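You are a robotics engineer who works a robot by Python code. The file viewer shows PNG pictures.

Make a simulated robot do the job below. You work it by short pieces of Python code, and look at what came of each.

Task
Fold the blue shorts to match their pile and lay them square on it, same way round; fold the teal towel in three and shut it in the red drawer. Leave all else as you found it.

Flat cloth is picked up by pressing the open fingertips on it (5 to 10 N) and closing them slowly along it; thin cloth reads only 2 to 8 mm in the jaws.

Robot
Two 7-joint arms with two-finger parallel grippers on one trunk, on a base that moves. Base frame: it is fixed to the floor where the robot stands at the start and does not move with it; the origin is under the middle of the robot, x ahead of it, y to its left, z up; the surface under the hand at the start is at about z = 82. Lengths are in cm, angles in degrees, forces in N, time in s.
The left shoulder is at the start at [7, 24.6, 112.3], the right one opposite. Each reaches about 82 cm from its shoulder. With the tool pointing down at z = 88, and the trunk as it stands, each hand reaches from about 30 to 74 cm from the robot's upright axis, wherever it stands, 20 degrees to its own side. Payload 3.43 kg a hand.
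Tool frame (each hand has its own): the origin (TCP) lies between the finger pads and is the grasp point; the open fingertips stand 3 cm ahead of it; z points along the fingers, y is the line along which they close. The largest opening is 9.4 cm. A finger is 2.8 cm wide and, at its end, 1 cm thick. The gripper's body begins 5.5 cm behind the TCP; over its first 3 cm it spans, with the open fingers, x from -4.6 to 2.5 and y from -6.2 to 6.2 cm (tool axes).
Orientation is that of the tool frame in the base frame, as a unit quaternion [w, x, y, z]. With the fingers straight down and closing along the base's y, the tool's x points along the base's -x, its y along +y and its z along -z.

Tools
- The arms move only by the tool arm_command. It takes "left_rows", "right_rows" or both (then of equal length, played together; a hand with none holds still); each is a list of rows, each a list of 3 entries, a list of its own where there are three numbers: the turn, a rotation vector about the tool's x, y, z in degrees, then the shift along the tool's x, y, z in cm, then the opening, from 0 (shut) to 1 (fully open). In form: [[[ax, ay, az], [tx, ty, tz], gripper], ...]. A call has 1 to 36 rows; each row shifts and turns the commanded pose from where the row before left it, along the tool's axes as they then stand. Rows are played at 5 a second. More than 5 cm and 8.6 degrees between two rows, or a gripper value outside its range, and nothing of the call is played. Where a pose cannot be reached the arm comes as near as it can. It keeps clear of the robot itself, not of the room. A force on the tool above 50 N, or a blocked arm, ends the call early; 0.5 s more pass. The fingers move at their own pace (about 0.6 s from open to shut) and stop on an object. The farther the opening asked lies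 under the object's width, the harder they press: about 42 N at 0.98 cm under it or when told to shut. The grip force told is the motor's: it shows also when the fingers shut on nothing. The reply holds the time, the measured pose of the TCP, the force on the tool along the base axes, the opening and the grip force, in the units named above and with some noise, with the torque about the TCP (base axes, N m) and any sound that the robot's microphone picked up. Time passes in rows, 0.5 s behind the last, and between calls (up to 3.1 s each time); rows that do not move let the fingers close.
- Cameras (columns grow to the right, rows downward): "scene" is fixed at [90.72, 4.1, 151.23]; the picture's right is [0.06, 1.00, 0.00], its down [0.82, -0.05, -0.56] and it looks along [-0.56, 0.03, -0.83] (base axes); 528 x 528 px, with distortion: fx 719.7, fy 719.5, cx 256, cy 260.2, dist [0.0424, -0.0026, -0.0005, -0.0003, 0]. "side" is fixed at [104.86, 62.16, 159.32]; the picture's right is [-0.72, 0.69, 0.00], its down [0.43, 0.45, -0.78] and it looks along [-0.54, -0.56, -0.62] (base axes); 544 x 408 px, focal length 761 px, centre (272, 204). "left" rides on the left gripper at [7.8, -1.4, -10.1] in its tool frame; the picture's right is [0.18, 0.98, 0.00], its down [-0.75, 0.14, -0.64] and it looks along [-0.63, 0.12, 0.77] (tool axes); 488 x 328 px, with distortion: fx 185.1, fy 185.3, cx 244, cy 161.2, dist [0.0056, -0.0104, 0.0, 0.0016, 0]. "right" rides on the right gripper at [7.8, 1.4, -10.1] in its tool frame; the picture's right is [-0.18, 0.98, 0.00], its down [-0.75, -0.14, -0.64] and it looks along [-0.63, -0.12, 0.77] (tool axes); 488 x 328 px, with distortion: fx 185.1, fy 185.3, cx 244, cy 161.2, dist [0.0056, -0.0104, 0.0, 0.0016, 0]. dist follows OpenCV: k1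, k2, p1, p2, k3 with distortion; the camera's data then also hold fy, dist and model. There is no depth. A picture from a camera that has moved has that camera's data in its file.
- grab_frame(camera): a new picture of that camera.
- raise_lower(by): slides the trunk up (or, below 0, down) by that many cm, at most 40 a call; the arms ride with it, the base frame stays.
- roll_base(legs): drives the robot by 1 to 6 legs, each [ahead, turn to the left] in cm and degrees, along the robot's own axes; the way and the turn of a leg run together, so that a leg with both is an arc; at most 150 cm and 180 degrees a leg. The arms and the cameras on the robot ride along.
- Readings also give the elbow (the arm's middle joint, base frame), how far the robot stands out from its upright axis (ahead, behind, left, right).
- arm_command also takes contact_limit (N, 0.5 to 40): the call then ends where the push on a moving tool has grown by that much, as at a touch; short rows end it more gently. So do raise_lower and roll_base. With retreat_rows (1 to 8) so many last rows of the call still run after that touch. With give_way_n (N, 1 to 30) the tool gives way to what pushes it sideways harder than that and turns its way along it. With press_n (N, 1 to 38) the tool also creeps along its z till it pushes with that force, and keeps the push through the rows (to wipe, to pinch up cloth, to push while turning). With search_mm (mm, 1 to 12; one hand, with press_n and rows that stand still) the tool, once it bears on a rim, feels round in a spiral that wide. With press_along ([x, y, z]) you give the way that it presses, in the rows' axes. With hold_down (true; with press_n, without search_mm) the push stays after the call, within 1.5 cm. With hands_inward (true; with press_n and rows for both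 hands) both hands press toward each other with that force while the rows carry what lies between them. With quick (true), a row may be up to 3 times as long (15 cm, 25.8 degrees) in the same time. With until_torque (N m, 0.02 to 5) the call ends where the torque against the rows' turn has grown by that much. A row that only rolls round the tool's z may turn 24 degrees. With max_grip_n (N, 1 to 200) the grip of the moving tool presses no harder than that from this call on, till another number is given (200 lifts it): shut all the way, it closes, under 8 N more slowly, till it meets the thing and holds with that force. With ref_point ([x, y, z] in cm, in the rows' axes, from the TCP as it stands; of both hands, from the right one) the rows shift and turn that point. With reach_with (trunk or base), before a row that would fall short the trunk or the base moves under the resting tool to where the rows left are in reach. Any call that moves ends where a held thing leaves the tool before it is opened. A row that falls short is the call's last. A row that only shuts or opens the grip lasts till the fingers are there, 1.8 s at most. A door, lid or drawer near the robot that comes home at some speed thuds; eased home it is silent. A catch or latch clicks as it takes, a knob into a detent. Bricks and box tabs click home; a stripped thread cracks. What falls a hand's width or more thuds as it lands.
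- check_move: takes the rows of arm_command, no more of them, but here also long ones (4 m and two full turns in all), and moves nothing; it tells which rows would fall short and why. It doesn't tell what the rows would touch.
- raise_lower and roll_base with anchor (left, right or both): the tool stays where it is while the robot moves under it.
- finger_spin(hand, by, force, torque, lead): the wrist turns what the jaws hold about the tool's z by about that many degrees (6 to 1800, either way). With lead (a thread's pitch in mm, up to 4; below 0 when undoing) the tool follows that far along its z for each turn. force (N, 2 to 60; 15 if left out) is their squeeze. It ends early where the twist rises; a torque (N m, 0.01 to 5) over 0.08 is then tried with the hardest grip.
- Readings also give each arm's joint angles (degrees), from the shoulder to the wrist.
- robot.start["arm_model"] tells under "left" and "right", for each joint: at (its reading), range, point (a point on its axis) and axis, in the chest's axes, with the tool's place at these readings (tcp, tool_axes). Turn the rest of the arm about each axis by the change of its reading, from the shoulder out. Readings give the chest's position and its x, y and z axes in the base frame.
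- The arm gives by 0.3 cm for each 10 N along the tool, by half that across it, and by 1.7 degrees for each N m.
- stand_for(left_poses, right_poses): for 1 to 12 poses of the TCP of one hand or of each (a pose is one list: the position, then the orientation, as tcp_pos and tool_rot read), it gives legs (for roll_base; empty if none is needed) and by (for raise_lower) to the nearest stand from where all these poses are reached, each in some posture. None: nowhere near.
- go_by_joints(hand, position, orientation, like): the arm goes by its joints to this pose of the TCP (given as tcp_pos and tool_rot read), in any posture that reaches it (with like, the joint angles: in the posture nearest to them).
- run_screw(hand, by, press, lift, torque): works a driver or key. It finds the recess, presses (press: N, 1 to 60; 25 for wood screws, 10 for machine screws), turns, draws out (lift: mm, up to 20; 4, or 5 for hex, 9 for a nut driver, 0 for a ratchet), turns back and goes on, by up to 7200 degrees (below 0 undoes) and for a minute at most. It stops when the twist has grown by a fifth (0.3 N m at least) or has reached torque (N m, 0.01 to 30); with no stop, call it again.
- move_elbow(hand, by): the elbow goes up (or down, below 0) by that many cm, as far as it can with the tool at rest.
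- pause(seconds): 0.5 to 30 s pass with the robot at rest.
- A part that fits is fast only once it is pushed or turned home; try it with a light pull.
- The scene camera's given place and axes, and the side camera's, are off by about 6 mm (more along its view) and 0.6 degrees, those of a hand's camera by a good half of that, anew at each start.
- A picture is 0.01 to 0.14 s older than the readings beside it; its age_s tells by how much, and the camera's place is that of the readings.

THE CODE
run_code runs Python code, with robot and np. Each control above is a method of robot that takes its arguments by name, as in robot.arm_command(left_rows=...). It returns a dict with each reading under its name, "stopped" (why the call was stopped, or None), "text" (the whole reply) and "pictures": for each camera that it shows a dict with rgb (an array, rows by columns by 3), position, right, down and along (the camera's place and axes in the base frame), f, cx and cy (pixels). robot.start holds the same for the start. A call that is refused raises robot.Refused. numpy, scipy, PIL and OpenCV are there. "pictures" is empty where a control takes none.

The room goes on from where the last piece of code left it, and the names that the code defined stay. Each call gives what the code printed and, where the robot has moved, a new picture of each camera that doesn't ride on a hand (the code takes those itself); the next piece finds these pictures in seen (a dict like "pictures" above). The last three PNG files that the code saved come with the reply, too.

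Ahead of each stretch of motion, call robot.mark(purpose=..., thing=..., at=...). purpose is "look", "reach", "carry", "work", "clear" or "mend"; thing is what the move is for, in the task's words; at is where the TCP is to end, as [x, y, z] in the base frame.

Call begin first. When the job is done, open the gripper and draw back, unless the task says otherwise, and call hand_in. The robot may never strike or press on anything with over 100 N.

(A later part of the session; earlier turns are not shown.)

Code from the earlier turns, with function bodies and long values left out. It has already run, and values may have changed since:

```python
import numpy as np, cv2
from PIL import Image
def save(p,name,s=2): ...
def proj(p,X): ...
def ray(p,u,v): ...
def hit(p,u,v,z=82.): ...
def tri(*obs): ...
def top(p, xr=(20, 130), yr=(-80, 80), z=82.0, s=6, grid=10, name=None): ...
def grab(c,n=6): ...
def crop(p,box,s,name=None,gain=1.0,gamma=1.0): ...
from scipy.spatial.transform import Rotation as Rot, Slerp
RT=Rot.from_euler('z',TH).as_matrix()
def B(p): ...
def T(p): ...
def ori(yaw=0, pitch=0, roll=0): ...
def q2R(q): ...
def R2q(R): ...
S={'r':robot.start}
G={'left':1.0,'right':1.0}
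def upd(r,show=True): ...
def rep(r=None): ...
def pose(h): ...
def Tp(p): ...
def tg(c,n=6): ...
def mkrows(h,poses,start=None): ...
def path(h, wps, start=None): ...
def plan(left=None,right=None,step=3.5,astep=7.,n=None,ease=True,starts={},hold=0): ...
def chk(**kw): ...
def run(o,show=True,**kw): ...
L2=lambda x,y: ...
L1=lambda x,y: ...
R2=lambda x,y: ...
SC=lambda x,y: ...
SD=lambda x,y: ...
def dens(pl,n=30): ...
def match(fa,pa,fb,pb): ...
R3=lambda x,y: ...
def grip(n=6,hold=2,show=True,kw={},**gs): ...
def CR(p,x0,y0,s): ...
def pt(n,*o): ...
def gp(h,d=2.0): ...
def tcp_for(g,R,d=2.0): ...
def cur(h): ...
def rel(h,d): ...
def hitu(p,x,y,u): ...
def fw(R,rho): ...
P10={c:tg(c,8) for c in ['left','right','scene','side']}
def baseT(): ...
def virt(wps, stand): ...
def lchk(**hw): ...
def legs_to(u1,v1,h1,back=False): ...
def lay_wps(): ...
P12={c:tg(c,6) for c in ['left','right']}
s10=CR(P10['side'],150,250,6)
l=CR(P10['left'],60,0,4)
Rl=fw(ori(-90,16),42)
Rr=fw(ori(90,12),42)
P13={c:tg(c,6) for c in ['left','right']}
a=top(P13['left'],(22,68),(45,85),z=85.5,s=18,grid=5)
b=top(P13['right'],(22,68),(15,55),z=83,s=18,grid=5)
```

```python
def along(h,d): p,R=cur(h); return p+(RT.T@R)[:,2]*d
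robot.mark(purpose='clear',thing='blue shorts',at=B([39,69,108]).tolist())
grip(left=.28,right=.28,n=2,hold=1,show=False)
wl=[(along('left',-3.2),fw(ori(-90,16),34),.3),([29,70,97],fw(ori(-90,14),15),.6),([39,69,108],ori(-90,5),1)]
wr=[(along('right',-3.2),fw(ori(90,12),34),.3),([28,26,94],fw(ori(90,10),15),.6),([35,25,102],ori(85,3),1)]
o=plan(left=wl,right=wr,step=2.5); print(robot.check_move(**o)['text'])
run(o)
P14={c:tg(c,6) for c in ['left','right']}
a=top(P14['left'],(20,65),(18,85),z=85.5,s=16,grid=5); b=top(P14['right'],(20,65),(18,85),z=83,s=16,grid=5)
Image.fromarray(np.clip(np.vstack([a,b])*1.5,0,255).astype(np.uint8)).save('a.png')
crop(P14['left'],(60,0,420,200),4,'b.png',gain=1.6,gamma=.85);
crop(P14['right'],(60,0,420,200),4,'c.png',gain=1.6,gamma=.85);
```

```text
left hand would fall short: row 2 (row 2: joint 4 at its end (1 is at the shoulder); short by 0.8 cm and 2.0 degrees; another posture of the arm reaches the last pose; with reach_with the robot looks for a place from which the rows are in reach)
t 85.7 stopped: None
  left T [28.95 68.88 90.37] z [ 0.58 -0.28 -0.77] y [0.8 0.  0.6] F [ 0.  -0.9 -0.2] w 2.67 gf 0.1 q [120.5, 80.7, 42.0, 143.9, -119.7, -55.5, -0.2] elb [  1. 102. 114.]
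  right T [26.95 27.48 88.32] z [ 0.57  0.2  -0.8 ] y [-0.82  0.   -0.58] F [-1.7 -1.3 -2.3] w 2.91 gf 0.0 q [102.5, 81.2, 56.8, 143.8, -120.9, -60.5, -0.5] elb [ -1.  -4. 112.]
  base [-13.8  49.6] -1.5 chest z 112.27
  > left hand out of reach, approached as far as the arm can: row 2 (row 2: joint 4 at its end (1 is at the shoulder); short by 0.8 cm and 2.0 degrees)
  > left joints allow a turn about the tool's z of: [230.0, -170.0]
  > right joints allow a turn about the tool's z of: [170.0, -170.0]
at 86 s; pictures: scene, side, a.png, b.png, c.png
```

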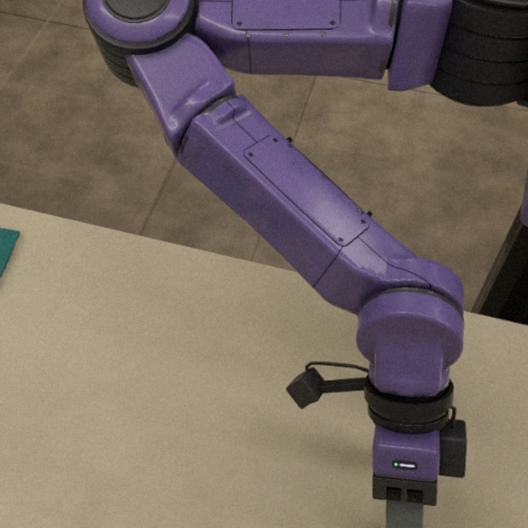

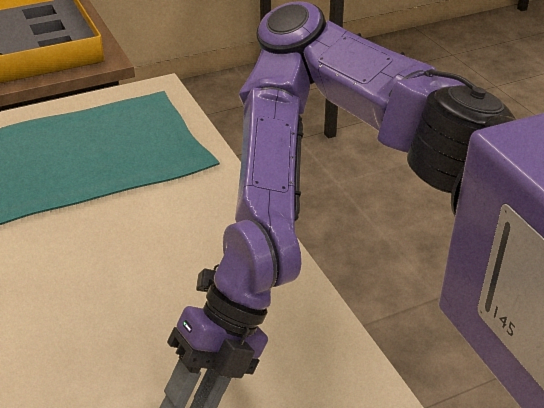

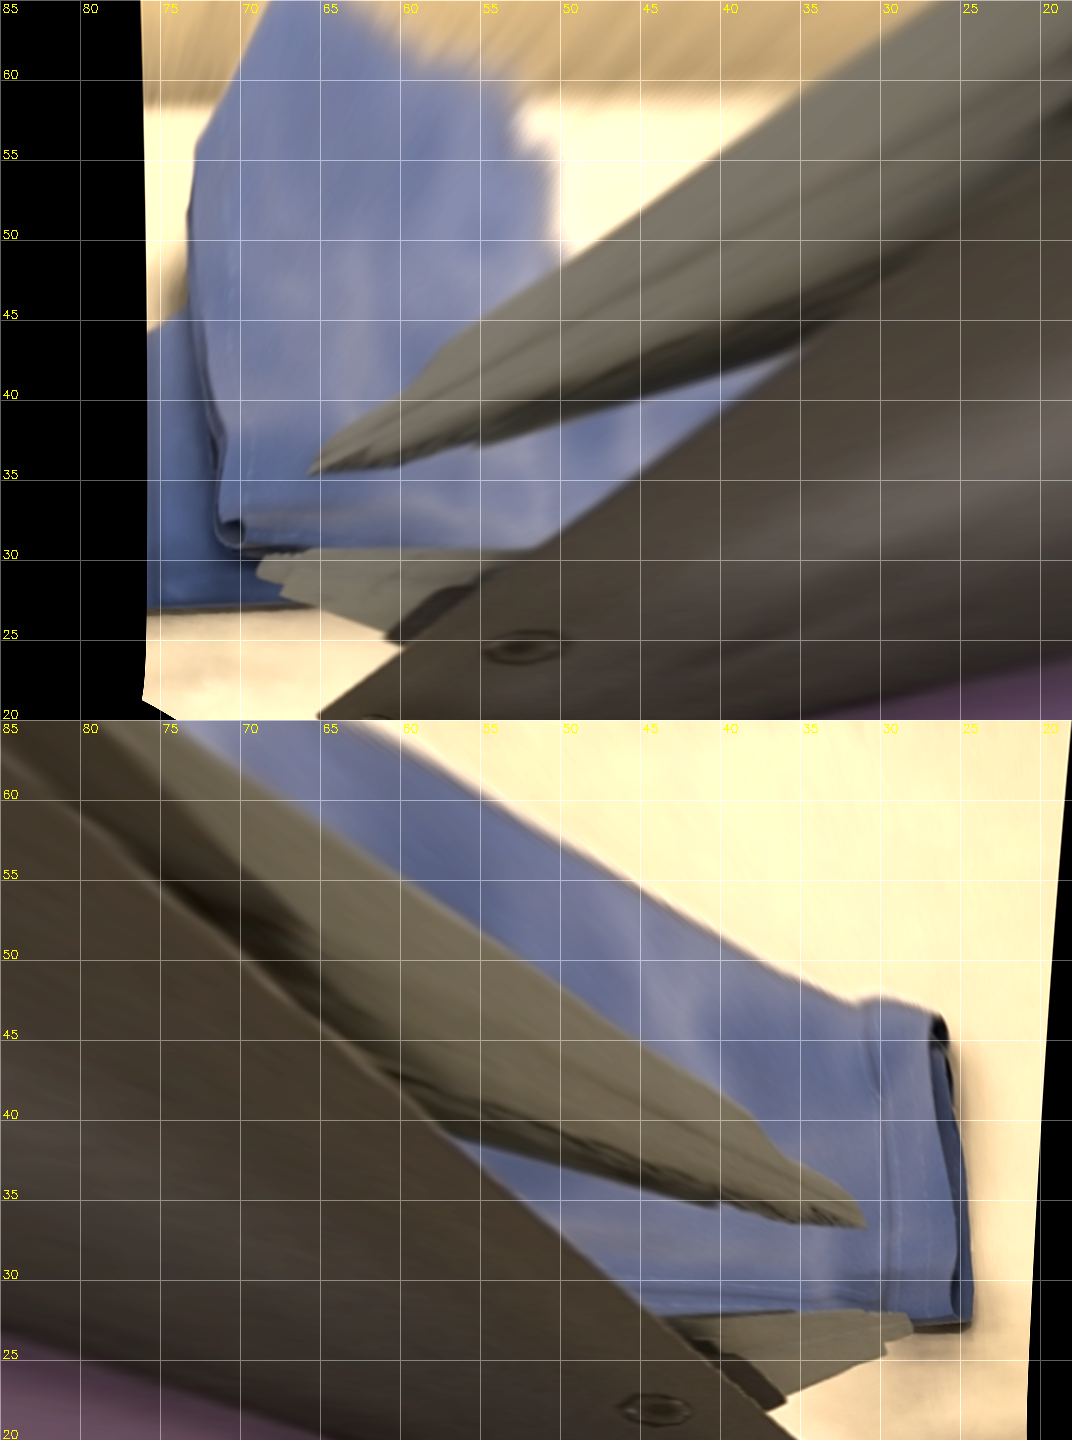

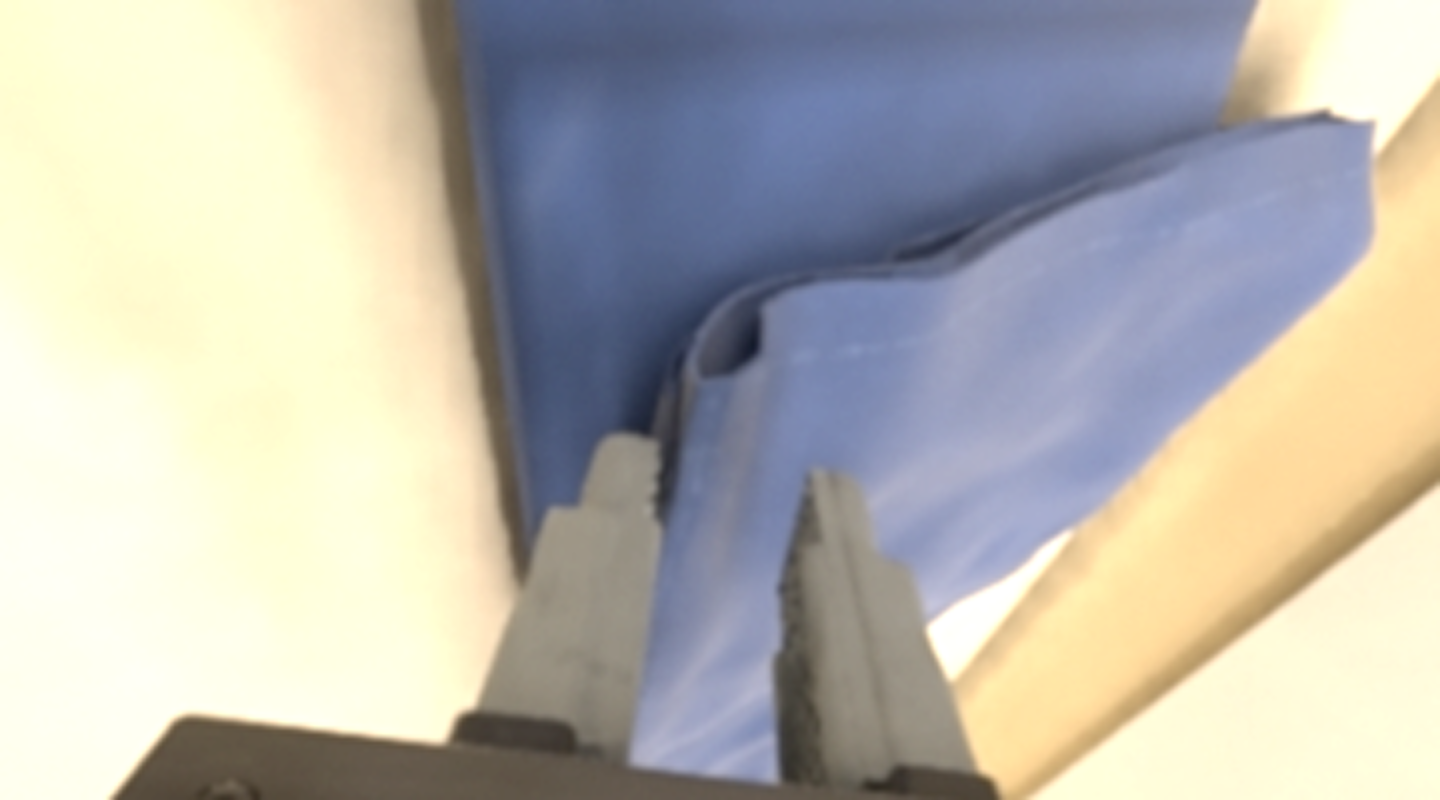

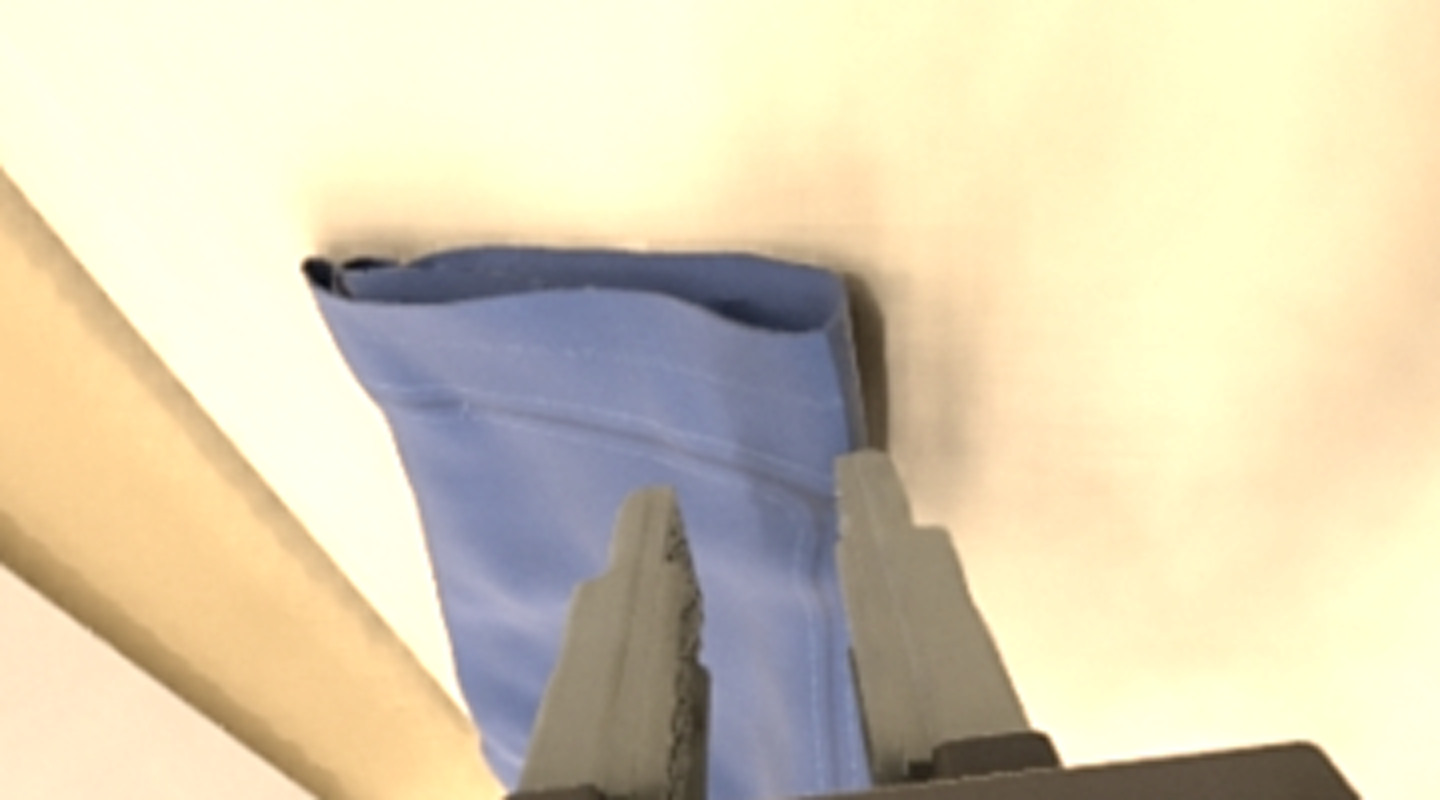

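```python
def safe(o):
    n=len(list(o.values())[0]); t=robot.check_move(**{k:v[:36] for k,v in o.items()})['text']
    if 'every row is in reach' not in t: raise RuntimeError(t)
    return o
wl=[([28.2,69.2,92.5],fw(ori(-90,14),18),.3),([30,70,98],fw(ori(-90,12),6),.6),([40,69,110],ori(-90,3),1)]
wr=[([26.2,27,90.5],fw(ori(90,12),18),.3),([28,26,95],fw(ori(90,10),6),.6),([36,25,104],ori(85,0),1)]
run(safe(plan(left=wl,right=wr,step=2.5)))
P14={c:tg(c,6) for c in ['left','right']}
a=top(P14['left'],(20,65),(18,85),z=85.5,s=16,grid=5); b=top(P14['right'],(20,65),(18,85),z=83,s=16,grid=5)
Image.fromarray(np.clip(np.vstack([a,b])*1.5,0,255).astype(np.uint8)).save('a.png')
crop(P14['left'],(60,0,420,200),4,'b.png',gain=1.6,gamma=.85);
crop(P14['right'],(60,0,420,200),4,'c.png',gain=1.6,gamma=.85);
```

```text
t 89.1 stopped: None
  left T [ 40.1   68.93 109.99] z [-0.01 -0.05 -1.  ] y [ 1.   -0.   -0.01] F [-0.6  0.6 -0.9] w 9.18 gf 0.1 q [134.5, 37.8, 55.0, 86.7, -20.4, -105.2, -17.8] elb [ 13.  89. 128.]
  right T [ 36.03  24.97 104.02] z [ 0.    0.01 -1.  ] y [-1.    0.08  0.  ] F [-0.2 -0.1 -0.2] w 9.16 gf 0.0 q [124.2, 49.7, 64.8, 99.8, -34.5, -106.9, -7.8] elb [ 10.   4. 123.]
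  base [-13.8  49.6] -1.5 chest z 112.25
  > left joints allow a turn about the tool's z of: [200.0, -240.0]
  > right joints allow a turn about the tool's z of: [250.0, -200.0]
at 89 s; pictures: scene, side, a.png, b.png, c.png
```

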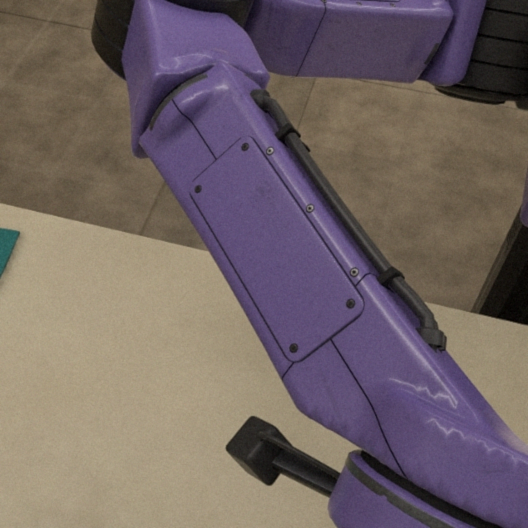

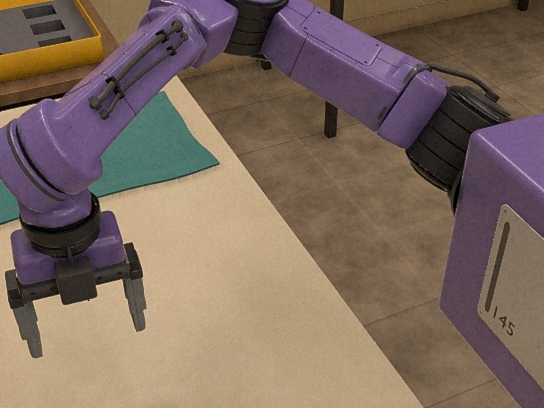

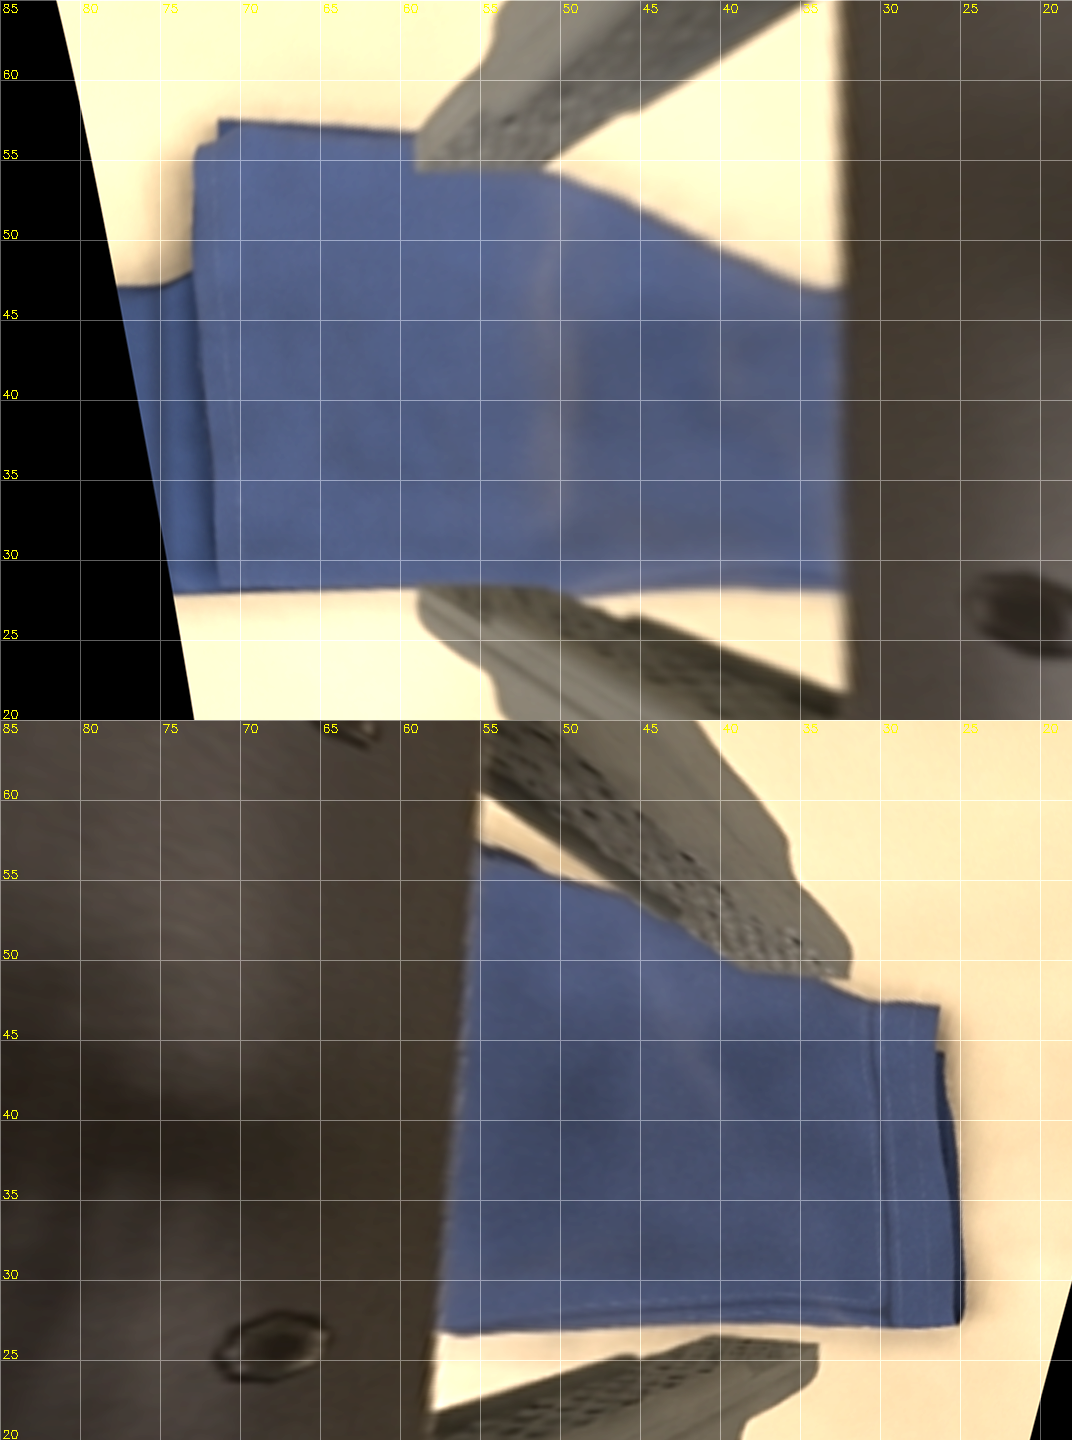

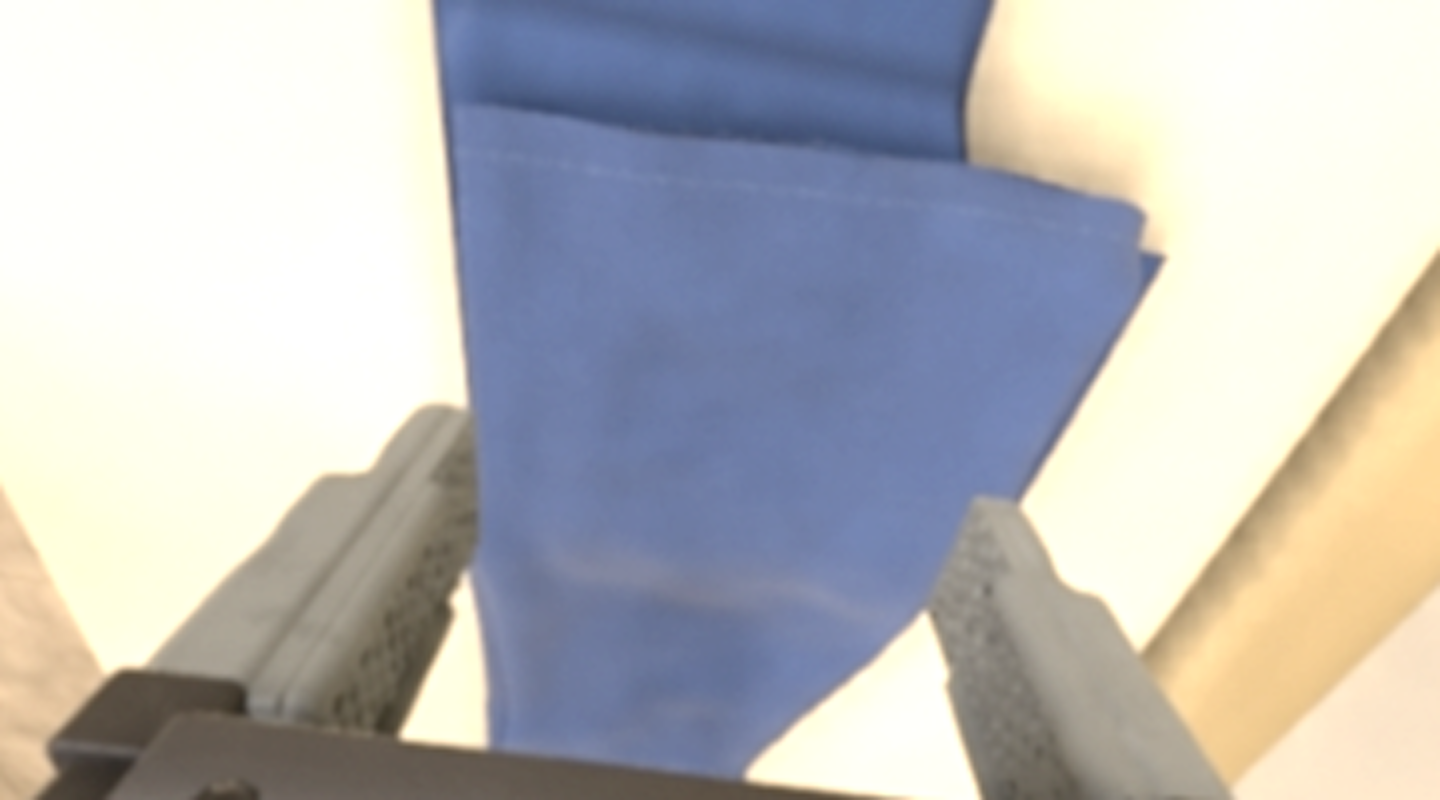

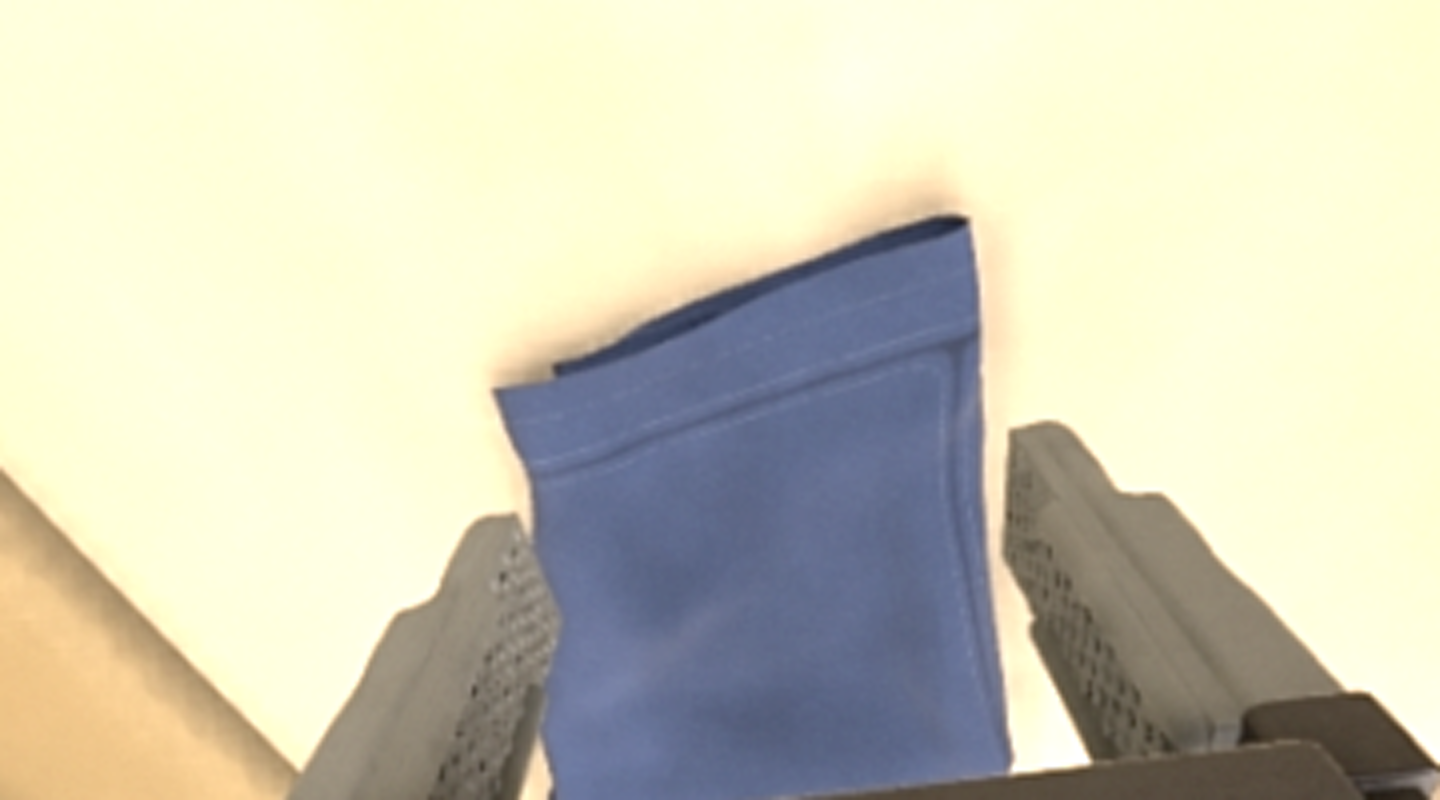

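```python
def tv(R,a): return RT@Rot.from_euler('x',a,degrees=True).as_matrix()@RT.T@R   # a>0: fingers point to +v
RR0=ori(0,7); RL0=ori(-180,7)
sR=[([30.0,27,95],tv(RR0,6)),([30.0,27,85],tv(RR0,6)),([30,29,86],tv(RR0,12)),([31,37,101],tv(ori(-15,7),5))]
sL=[([42,55,104],ori(-135,5)),([43,28,95],tv(RL0,6)),([43,28,85],tv(RL0,6)),([43,30,86],tv(RL0,12)),([43,34,101],tv(ori(-195,7),5))]
sR=[([33,25,100],ori(40,5))]+sR
for st in [(-7.8,49,-11),(-7.8,49,-15)]:
    print(st,lchk(left=virt(sL,st),right=virt(sR,st)))
eR=[([30,50,104],ori(50,5)),([31,62,101],tv(ori(18,7),0)),([30,70,96],tv(RR0,-12)),([30,75,90],tv(RR0,-22)),([30,79,91],tv(RR0,-22))]
eL=[([40,80,104],ori(-110,5)),([43,66,101],tv(ori(-162,7),0)),([43,71,96],tv(RL0,-12)),([43,75,90],tv(RL0,-22)),([43,79,91],tv(RL0,-22))]
for st in [(-7.8,49,24),(-7.8,49,28),(-7.8,49,32)]:
    print(st,lchk(left=virt(eL,st),right=virt(eR,st)))
```

```text
(-7.8, 49, -11) left hand would fall short: row 3 (row 3: the arm would meet the robot's body; short by 1.1 cm and 0.0 degrees; another posture of the arm reaches the last pose; with reach_with the robot looks for a place from which the rows are in reach)
(-7.8, 49, -15) every row is in reach
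(-7.8, 49, 24) right hand would fall short: row 5 (row 5: the arm would meet the robot's body; short by 1.8 cm and 0.0 degrees; no clear posture reaches the last pose from here; it does with the base 10.0 cm ahead and 0.0 to the left; it does with the tool turned by [29.0, 0.0, -6.0] degrees about the base axes; with reach_with the robot looks for a place from which the rows are in reach)
(-7.8, 49, 28) right hand would fall short: row 3, 4, 5 (row 3: the arm would meet the other arm; short by 1.8 cm and 4.0 degrees; the last pose is in reach with the trunk moved by 5.0 cm; with reach_with the robot looks for a place from which the rows are in reach)
(-7.8, 49, 32) right hand would fall short: row 3, 4, 5 (row 3: the arm would meet the other arm; short by 2.5 cm and 6.0 degrees; another posture of the arm reaches the last pose; with reach_with the robot looks for a place from which the rows are in reach)
at 89 s; pictures: scene, side
```

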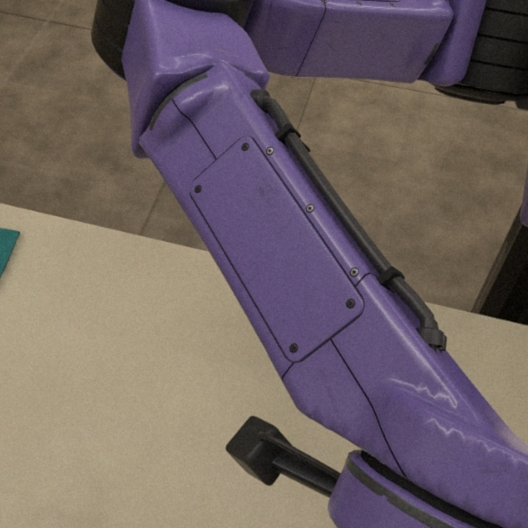

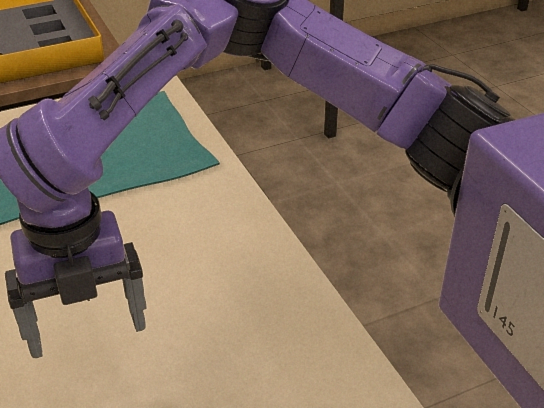

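```python
RR0=ori(0,10); RL0=ori(-180,9)
eR=[([30,50,104],ori(50,5)),([31,62,101],tv(ori(18,10),0)),([30,70,96],tv(RR0,-12)),([30,75,90],tv(RR0,-22)),([30,81,91],tv(RR0,-3))]
eL=[([40,80,104],ori(-110,5)),([43,66,101],tv(ori(-162,9),0)),([43,71,96],tv(RL0,-12)),([43,75,90],tv(RL0,-22)),([43,81,91],tv(RL0,-3))]
for st in [(-7.8,49,23),(-7.8,49,25),(-7.8,49,28)]:
    print(st,lchk(left=virt(eL,st),right=virt(eR,st)))
robot.mark(purpose='reach',thing='waistband of the blue shorts',at=B([30,27,92]).tolist())
upd(robot.roll_base(legs=[[6,-14]]))
```

```text
(-7.8, 49, 23) every row is in reach
(-7.8, 49, 25) every row is in reach
(-7.8, 49, 28) left hand would fall short: row 5 (row 5: the arm would meet the other arm; short by 3.0 cm and 9.0 degrees; another posture of the arm reaches the last pose; with reach_with the robot looks for a place from which the rows are in reach)
right hand would fall short: row 3, 4, 5 (row 3: the arm would meet the other arm; short by 1.6 cm and 4.0 degrees; another posture of the arm reaches the last pose; with reach_with the robot looks for a place from which the rows are in reach)
t 90.8 stopped: None
  left T [ 49.12  54.25 109.97] z [-0.02 -0.05 -1.  ] y [ 0.97 -0.25 -0.01] F [-0.3 -0.1  0.1] w 9.18 gf 0.0 q [134.6, 37.9, 55.0, 86.9, -20.5, -105.1, -17.8] elb [ 27.  81. 128.]
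  right T [ 34.45  12.56 103.93] z [ 0.  0. -1.] y [-0.95  0.32 -0.  ] F [-0.   0.1 -0.2] w 9.16 gf 0.0 q [124.3, 49.6, 64.6, 99.9, -34.7, -106.9, -7.7] elb [  4.  -1. 123.]
  base [-7.8 48.5] -15.7 chest z 112.25
at 91 s; pictures: scene, side
```

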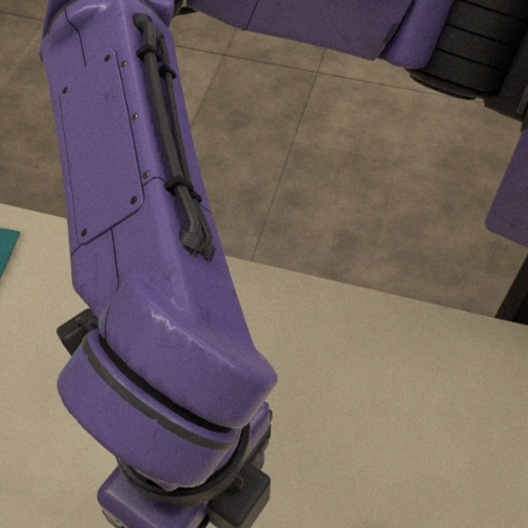

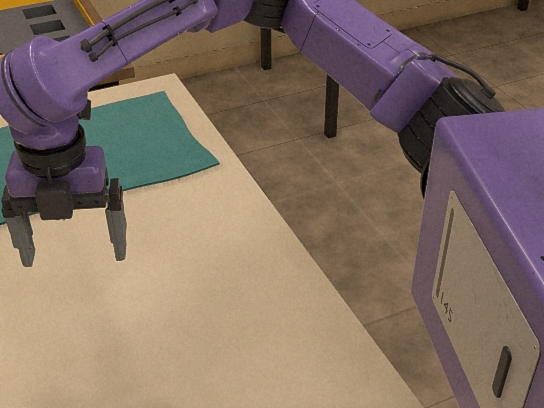

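```python
RR=tv(RR0,6); RL=tv(RL0,6); g0=6.0/9.4
wl=[([47,41,102],tv(ori(-145,5),3),.8),(tcp_for([42.5,28.1,87],RL,3),RL,g0)]
wr=[([31,19,99],tv(ori(33,5),3),.8),(tcp_for([30.3,27.0,87],RR,3),RR,g0)]
run(safe(plan(left=wl,right=wr)))
P15={c:tg(c,6) for c in ['left','right']}
a=top(P15['left'],(22,52),(17,39),z=82.5,s=24,grid=2); b=top(P15['right'],(22,52),(17,39),z=82.5,s=24,grid=2)
Image.fromarray(np.clip(np.hstack([a,b])*1.5,0,255).astype(np.uint8)).save('a.png')
x=crop(P15['left'],(110,0,380,200),3,gain=1.6,gamma=.85); y=crop(P15['right'],(110,0,380,200),3,gain=1.6,gamma=.85)
Image.fromarray(np.hstack([x,y])).save('b.png')
```

```text
t 94.1 stopped: None
  left T [42.89 27.86 89.93] z [-0.16  0.1  -0.98] y [ 0.   -0.99 -0.11] F [-0.1  0.5  0.4] w 5.96 gf 0.0 q [94.8, -10.6, 70.6, 42.8, -31.3, -108.2, -78.8] elb [ 30.  55. 114.]
  right T [29.73 26.75 90.  ] z [ 0.17  0.1  -0.98] y [0.   0.99 0.1 ] F [-0.1 -0.6 -0.3] w 5.96 gf 0.0 q [122.0, 40.2, 50.9, 124.2, -67.5, -62.1, 77.7] elb [  8.   1. 123.]
  base [-7.8 48.5] -15.7 chest z 112.19
  > left joints allow a turn about the tool's z of: [100.0, -230.0]
  > right joints allow a turn about the tool's z of: [190.0, -260.0]
at 94 s; pictures: scene, side, a.png, b.png
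```

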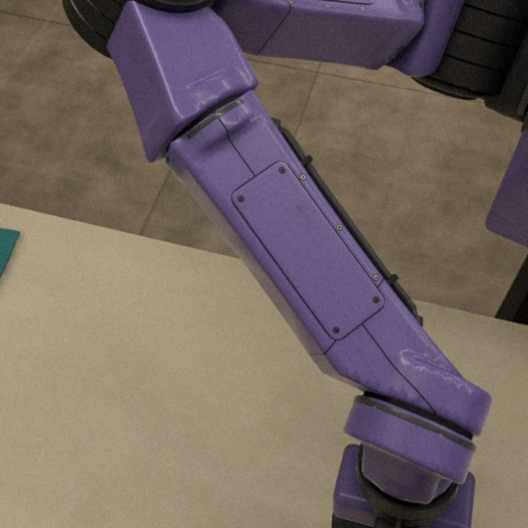

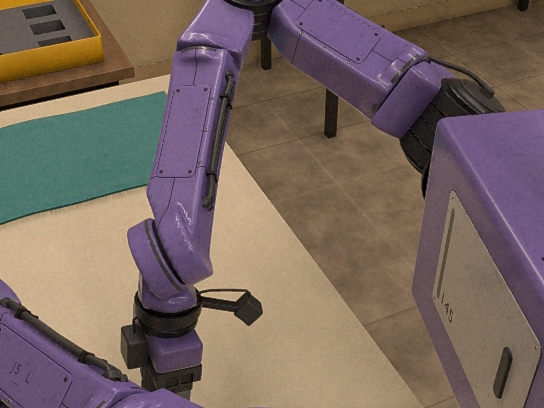

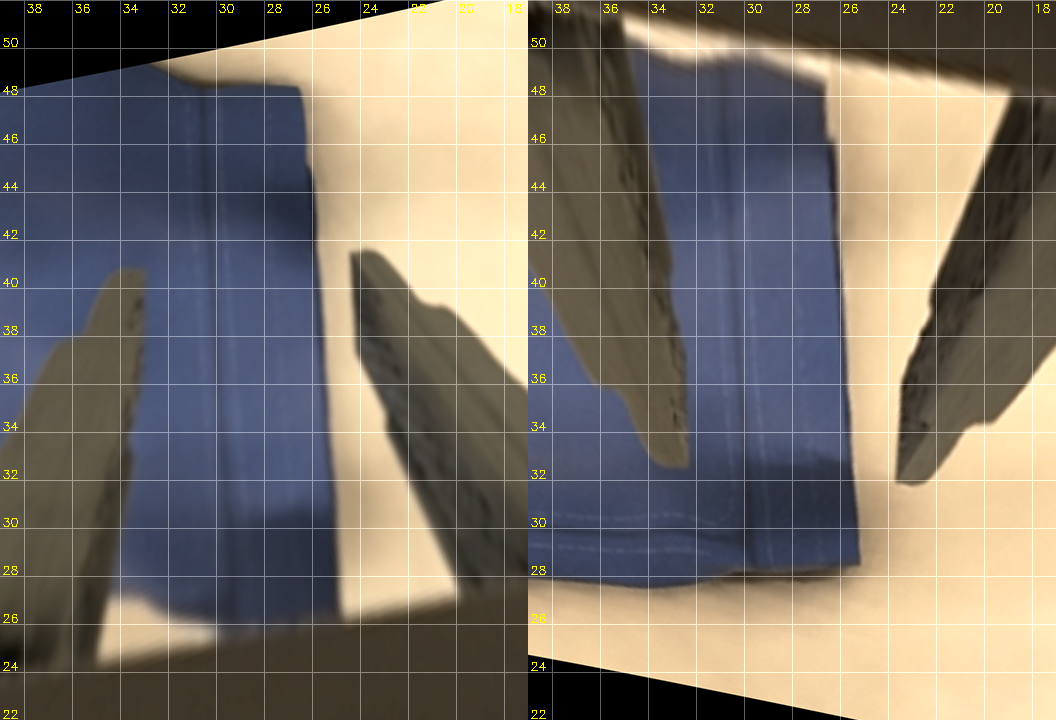

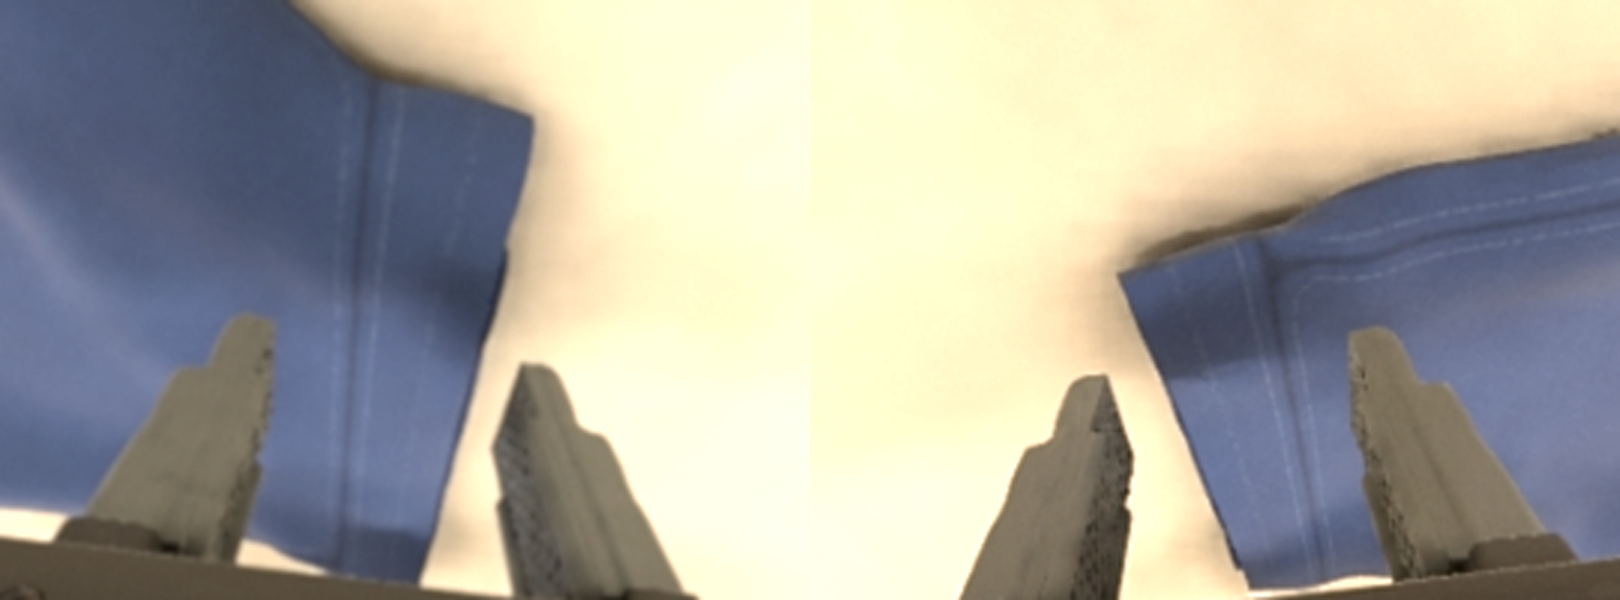

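```python
robot.mark(purpose='reach',thing='waistband of the blue shorts',at=B([30.3,27.2,85.5]).tolist())
f0={h:np.array(S['r'][h+'_ft_force']) for h in G}; t0={h:np.array(S['r'][h+'_torque']) for h in G}
wl=[(tcp_for([43.2,28.2,84],RL,3),RL),(tcp_for([43.2,28.2,82.2],RL,3),RL)]
wr=[(tcp_for([30.8,27.5,84],RR,3),RR),(tcp_for([30.8,27.5,82.2],RR,3),RR)]
r=run(safe(plan(left=wl,right=wr,step=.4,ease=False)),contact_limit=5)
def ft():
    for h in G: print(h,'dF',((np.array(S['r'][h+'_ft_force'])-f0[h])@RT).round(1),'dM',((np.array(S['r'][h+'_torque'])-t0[h])@RT).round(3),'tip',gp(h,3).round(2))
ft()
```

```text
t 97.4 stopped: stopped in row 13 (right hand): the force on the tool changed by as much as was asked; the commanded pose now lies on the row's line, as far along as the tool got
  left T [43.69 27.87 85.61] z [-0.15  0.1  -0.98] y [ 0.   -0.99 -0.1 ] F [0.1 0.6 1.1] w 5.96 gf 0.1 q [89.5, -13.7, 67.9, 35.7, -34.1, -104.5, -84.2] elb [ 29.  54. 111.]
  right T [30.34 27.14 85.59] z [ 0.18  0.11 -0.98] y [-0.    0.99  0.11] F [-0.3 -0.2  0.7] w 5.96 gf 0.0 q [116.0, 36.8, 48.7, 121.5, -76.3, -56.6, 79.7] elb [ 10.   2. 121.]
  base [-7.8 48.5] -15.7 chest z 112.29
  > left joints allow a turn about the tool's z of: [90.0, -260.0]
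  > right joints allow a turn about the tool's z of: [200.0, -250.0]
  > stopped in row 13 (right hand): the force on the tool changed by as much as was asked; the commanded pose now lies on the row's line, as far along as the tool got
left dF [0.2 0.1 0.7] dM [-0.006 -0.013  0.   ] tip [43.23 28.18 82.66]
right dF [-0.2  0.3  1. ] dM [-0.032 -0.    -0.02 ] tip [30.87 27.46 82.66]
at 97 s; pictures: scene, side
```

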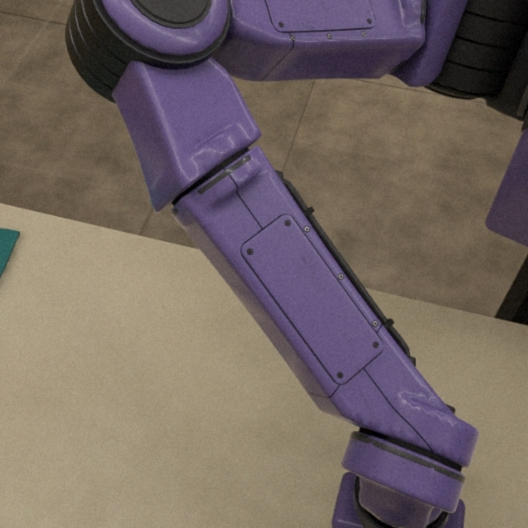

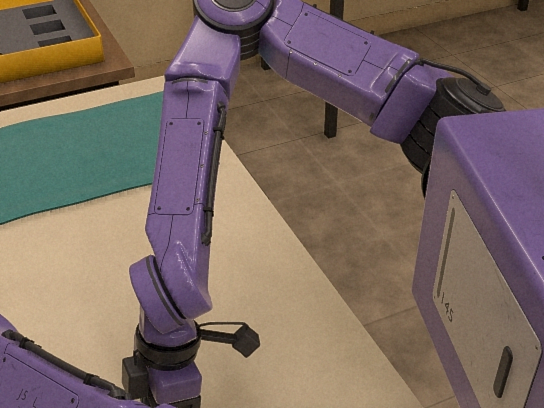

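```python
robot.mark(purpose='work',thing='waistband of the blue shorts, pinched up',at=B([30.3,29,85.4]).tolist())
z=[[0,0,0],[0,0,0],g0]
r=upd(robot.arm_command(left_rows=[z]*4,right_rows=[z]*4,press_n=7)); ft()
P16={c:tg(c,3) for c in ['left','right']}
x=crop(P16['left'],(130,30,360,200),3.5,gain=1.6,gamma=.85); y=crop(P16['right'],(130,30,360,200),3.5,gain=1.6,gamma=.85)
Image.fromarray(np.hstack([x,y])).save('b.png')
```

```text
t 98.3 stopped: None
  left T [43.65 27.89 85.53] z [-0.15  0.1  -0.98] y [ 0.  -1.  -0.1] F [1.2 0.3 6.7] w 5.96 gf 0.0 q [89.5, -13.2, 67.8, 36.5, -34.5, -103.4, -84.4] elb [ 29.  54. 111.]
  right T [30.33 27.18 85.55] z [ 0.18  0.1  -0.98] y [-0.   1.   0.1] F [-1.7 -2.8  6.7] w 5.99 gf 1.2 q [116.0, 36.2, 48.7, 121.2, -76.4, -56.7, 80.1] elb [ 10.   2. 121.]
  base [-7.8 48.5] -15.7 chest z 112.31
  > left joints allow a turn about the tool's z of: [90.0, -260.0]
  > right joints allow a turn about the tool's z of: [200.0, -250.0]
left dF [ 1.2 -0.2  6.3] dM [-0.224 -0.088  0.02 ] tip [43.2  28.18 82.58]
right dF [-1.6 -2.2  7. ] dM [-0.323  0.016 -0.01 ] tip [30.86 27.48 82.61]
at 98 s; pictures: scene, side, b.png
```

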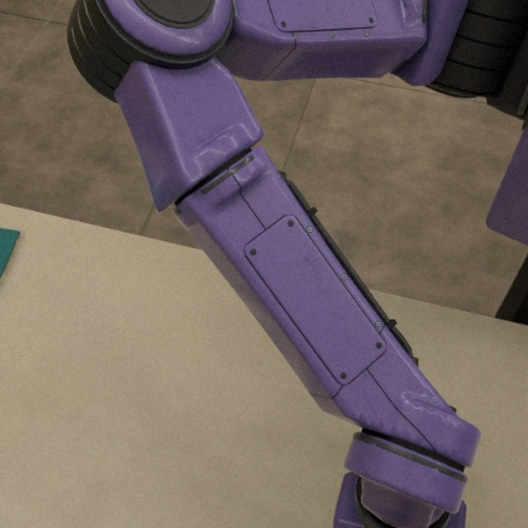

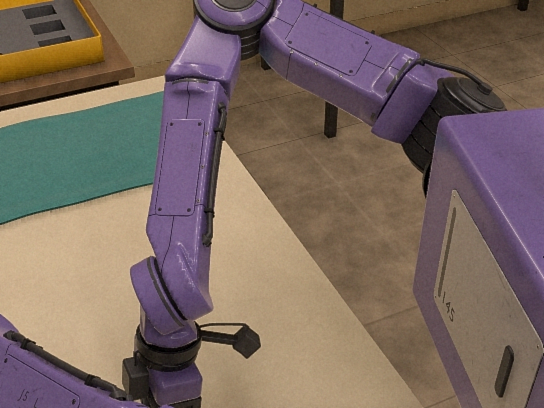

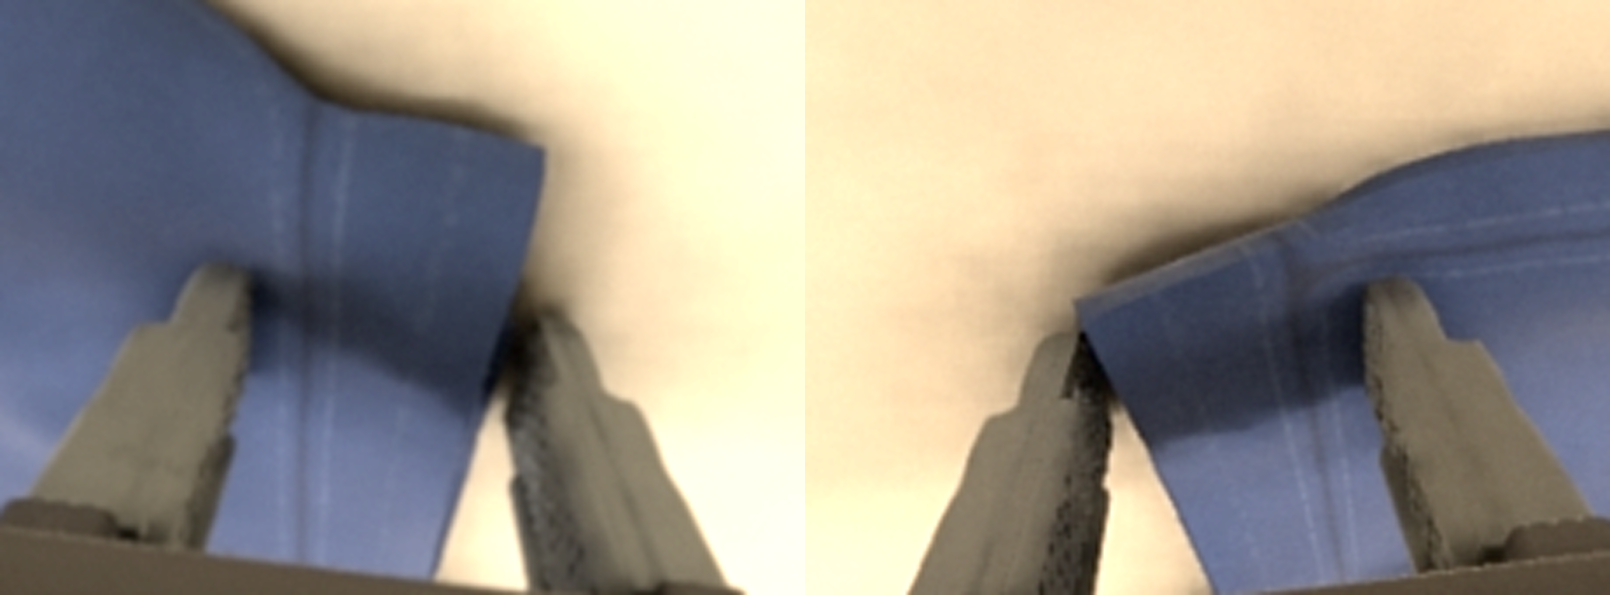

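```python
def pinch_rows(h,R0,ws,als,a0,sgn=1,rot=tv,ax=np.array([0,1.,0]),ft_=.8):
    # outer fingertip slides on the table along sgn*ax, inner finger keeps its place
    w0=G[h]*9.4; tip=gp(h,3); ez=np.array([0,0,1.]); d=sgn*ax
    e=lambda a:d*np.cos(np.radians(a))+ez*np.sin(np.radians(a))
    inner=tip+e(a0)*w0/2; zo=(tip-e(a0)*(w0/2+ft_))[2]; ps=[]
    for (w,g),a in zip(ws,als):
        c=inner-e(a)*w/2; c[2]=zo+np.sin(np.radians(a))*(w/2+ft_); R=rot(R0,sgn*a)
        ps.append((B(tcp_for(c,R,3)),R,g/9.4))
    return mkrows(h,ps)
ws=[(6,6),(5.4,5.4),(4.7,4.7),(4,4),(3.3,3.3),(2.6,2.6),(2,1.9),(1.5,1.1),(1.4,0),(1.4,0),(1.4,0)]
als=[5,5.5,6.2,7.2,8.4,10,11.5,12.5,12.5,12.5,12.5]
o={'left_rows':pinch_rows('left',RL0,ws,als,6),'right_rows':pinch_rows('right',RR0,ws,als,6)}
r=run(safe(o),press_n=7); ft()
P17={c:tg(c,3) for c in ['left','right']}
x=crop(P17['left'],(130,30,360,200),3.5,gain=1.6,gamma=.85); y=crop(P17['right'],(130,30,360,200),3.5,gain=1.6,gamma=.85)
Image.fromarray(np.hstack([x,y])).save('b.png')
```

```text
t 105.5 stopped: None
  left T [43.57 29.84 85.55] z [-0.16  0.22 -0.96] y [-0.   -0.98 -0.22] F [-0.7 -1.9  7.3] w 1.18 gf 42.0 q [89.2, -15.2, 65.3, 33.2, -30.6, -112.1, -81.1] elb [ 29.  53. 111.]
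  right T [30.4  29.16 85.48] z [ 0.18  0.22 -0.96] y [0.   0.97 0.23] F [ 0.  -1.   6.5] w 0.81 gf 20.8 q [113.5, 37.9, 50.3, 120.9, -75.6, -50.7, 76.5] elb [ 10.   1. 120.]
  base [-7.8 48.5] -15.7 chest z 112.3
  > left joints allow a turn about the tool's z of: [100.0, -260.0]
  > right joints allow a turn about the tool's z of: [210.0, -250.0]
left dF [-0.6 -2.4  6.9] dM [ 0.098 -0.008  0.   ] tip [43.09 30.49 82.66]
right dF [ 0.2 -0.5  6.8] dM [ 0.073 -0.059  0.   ] tip [30.94 29.83 82.61]
at 106 s; pictures: scene, side, b.png
```

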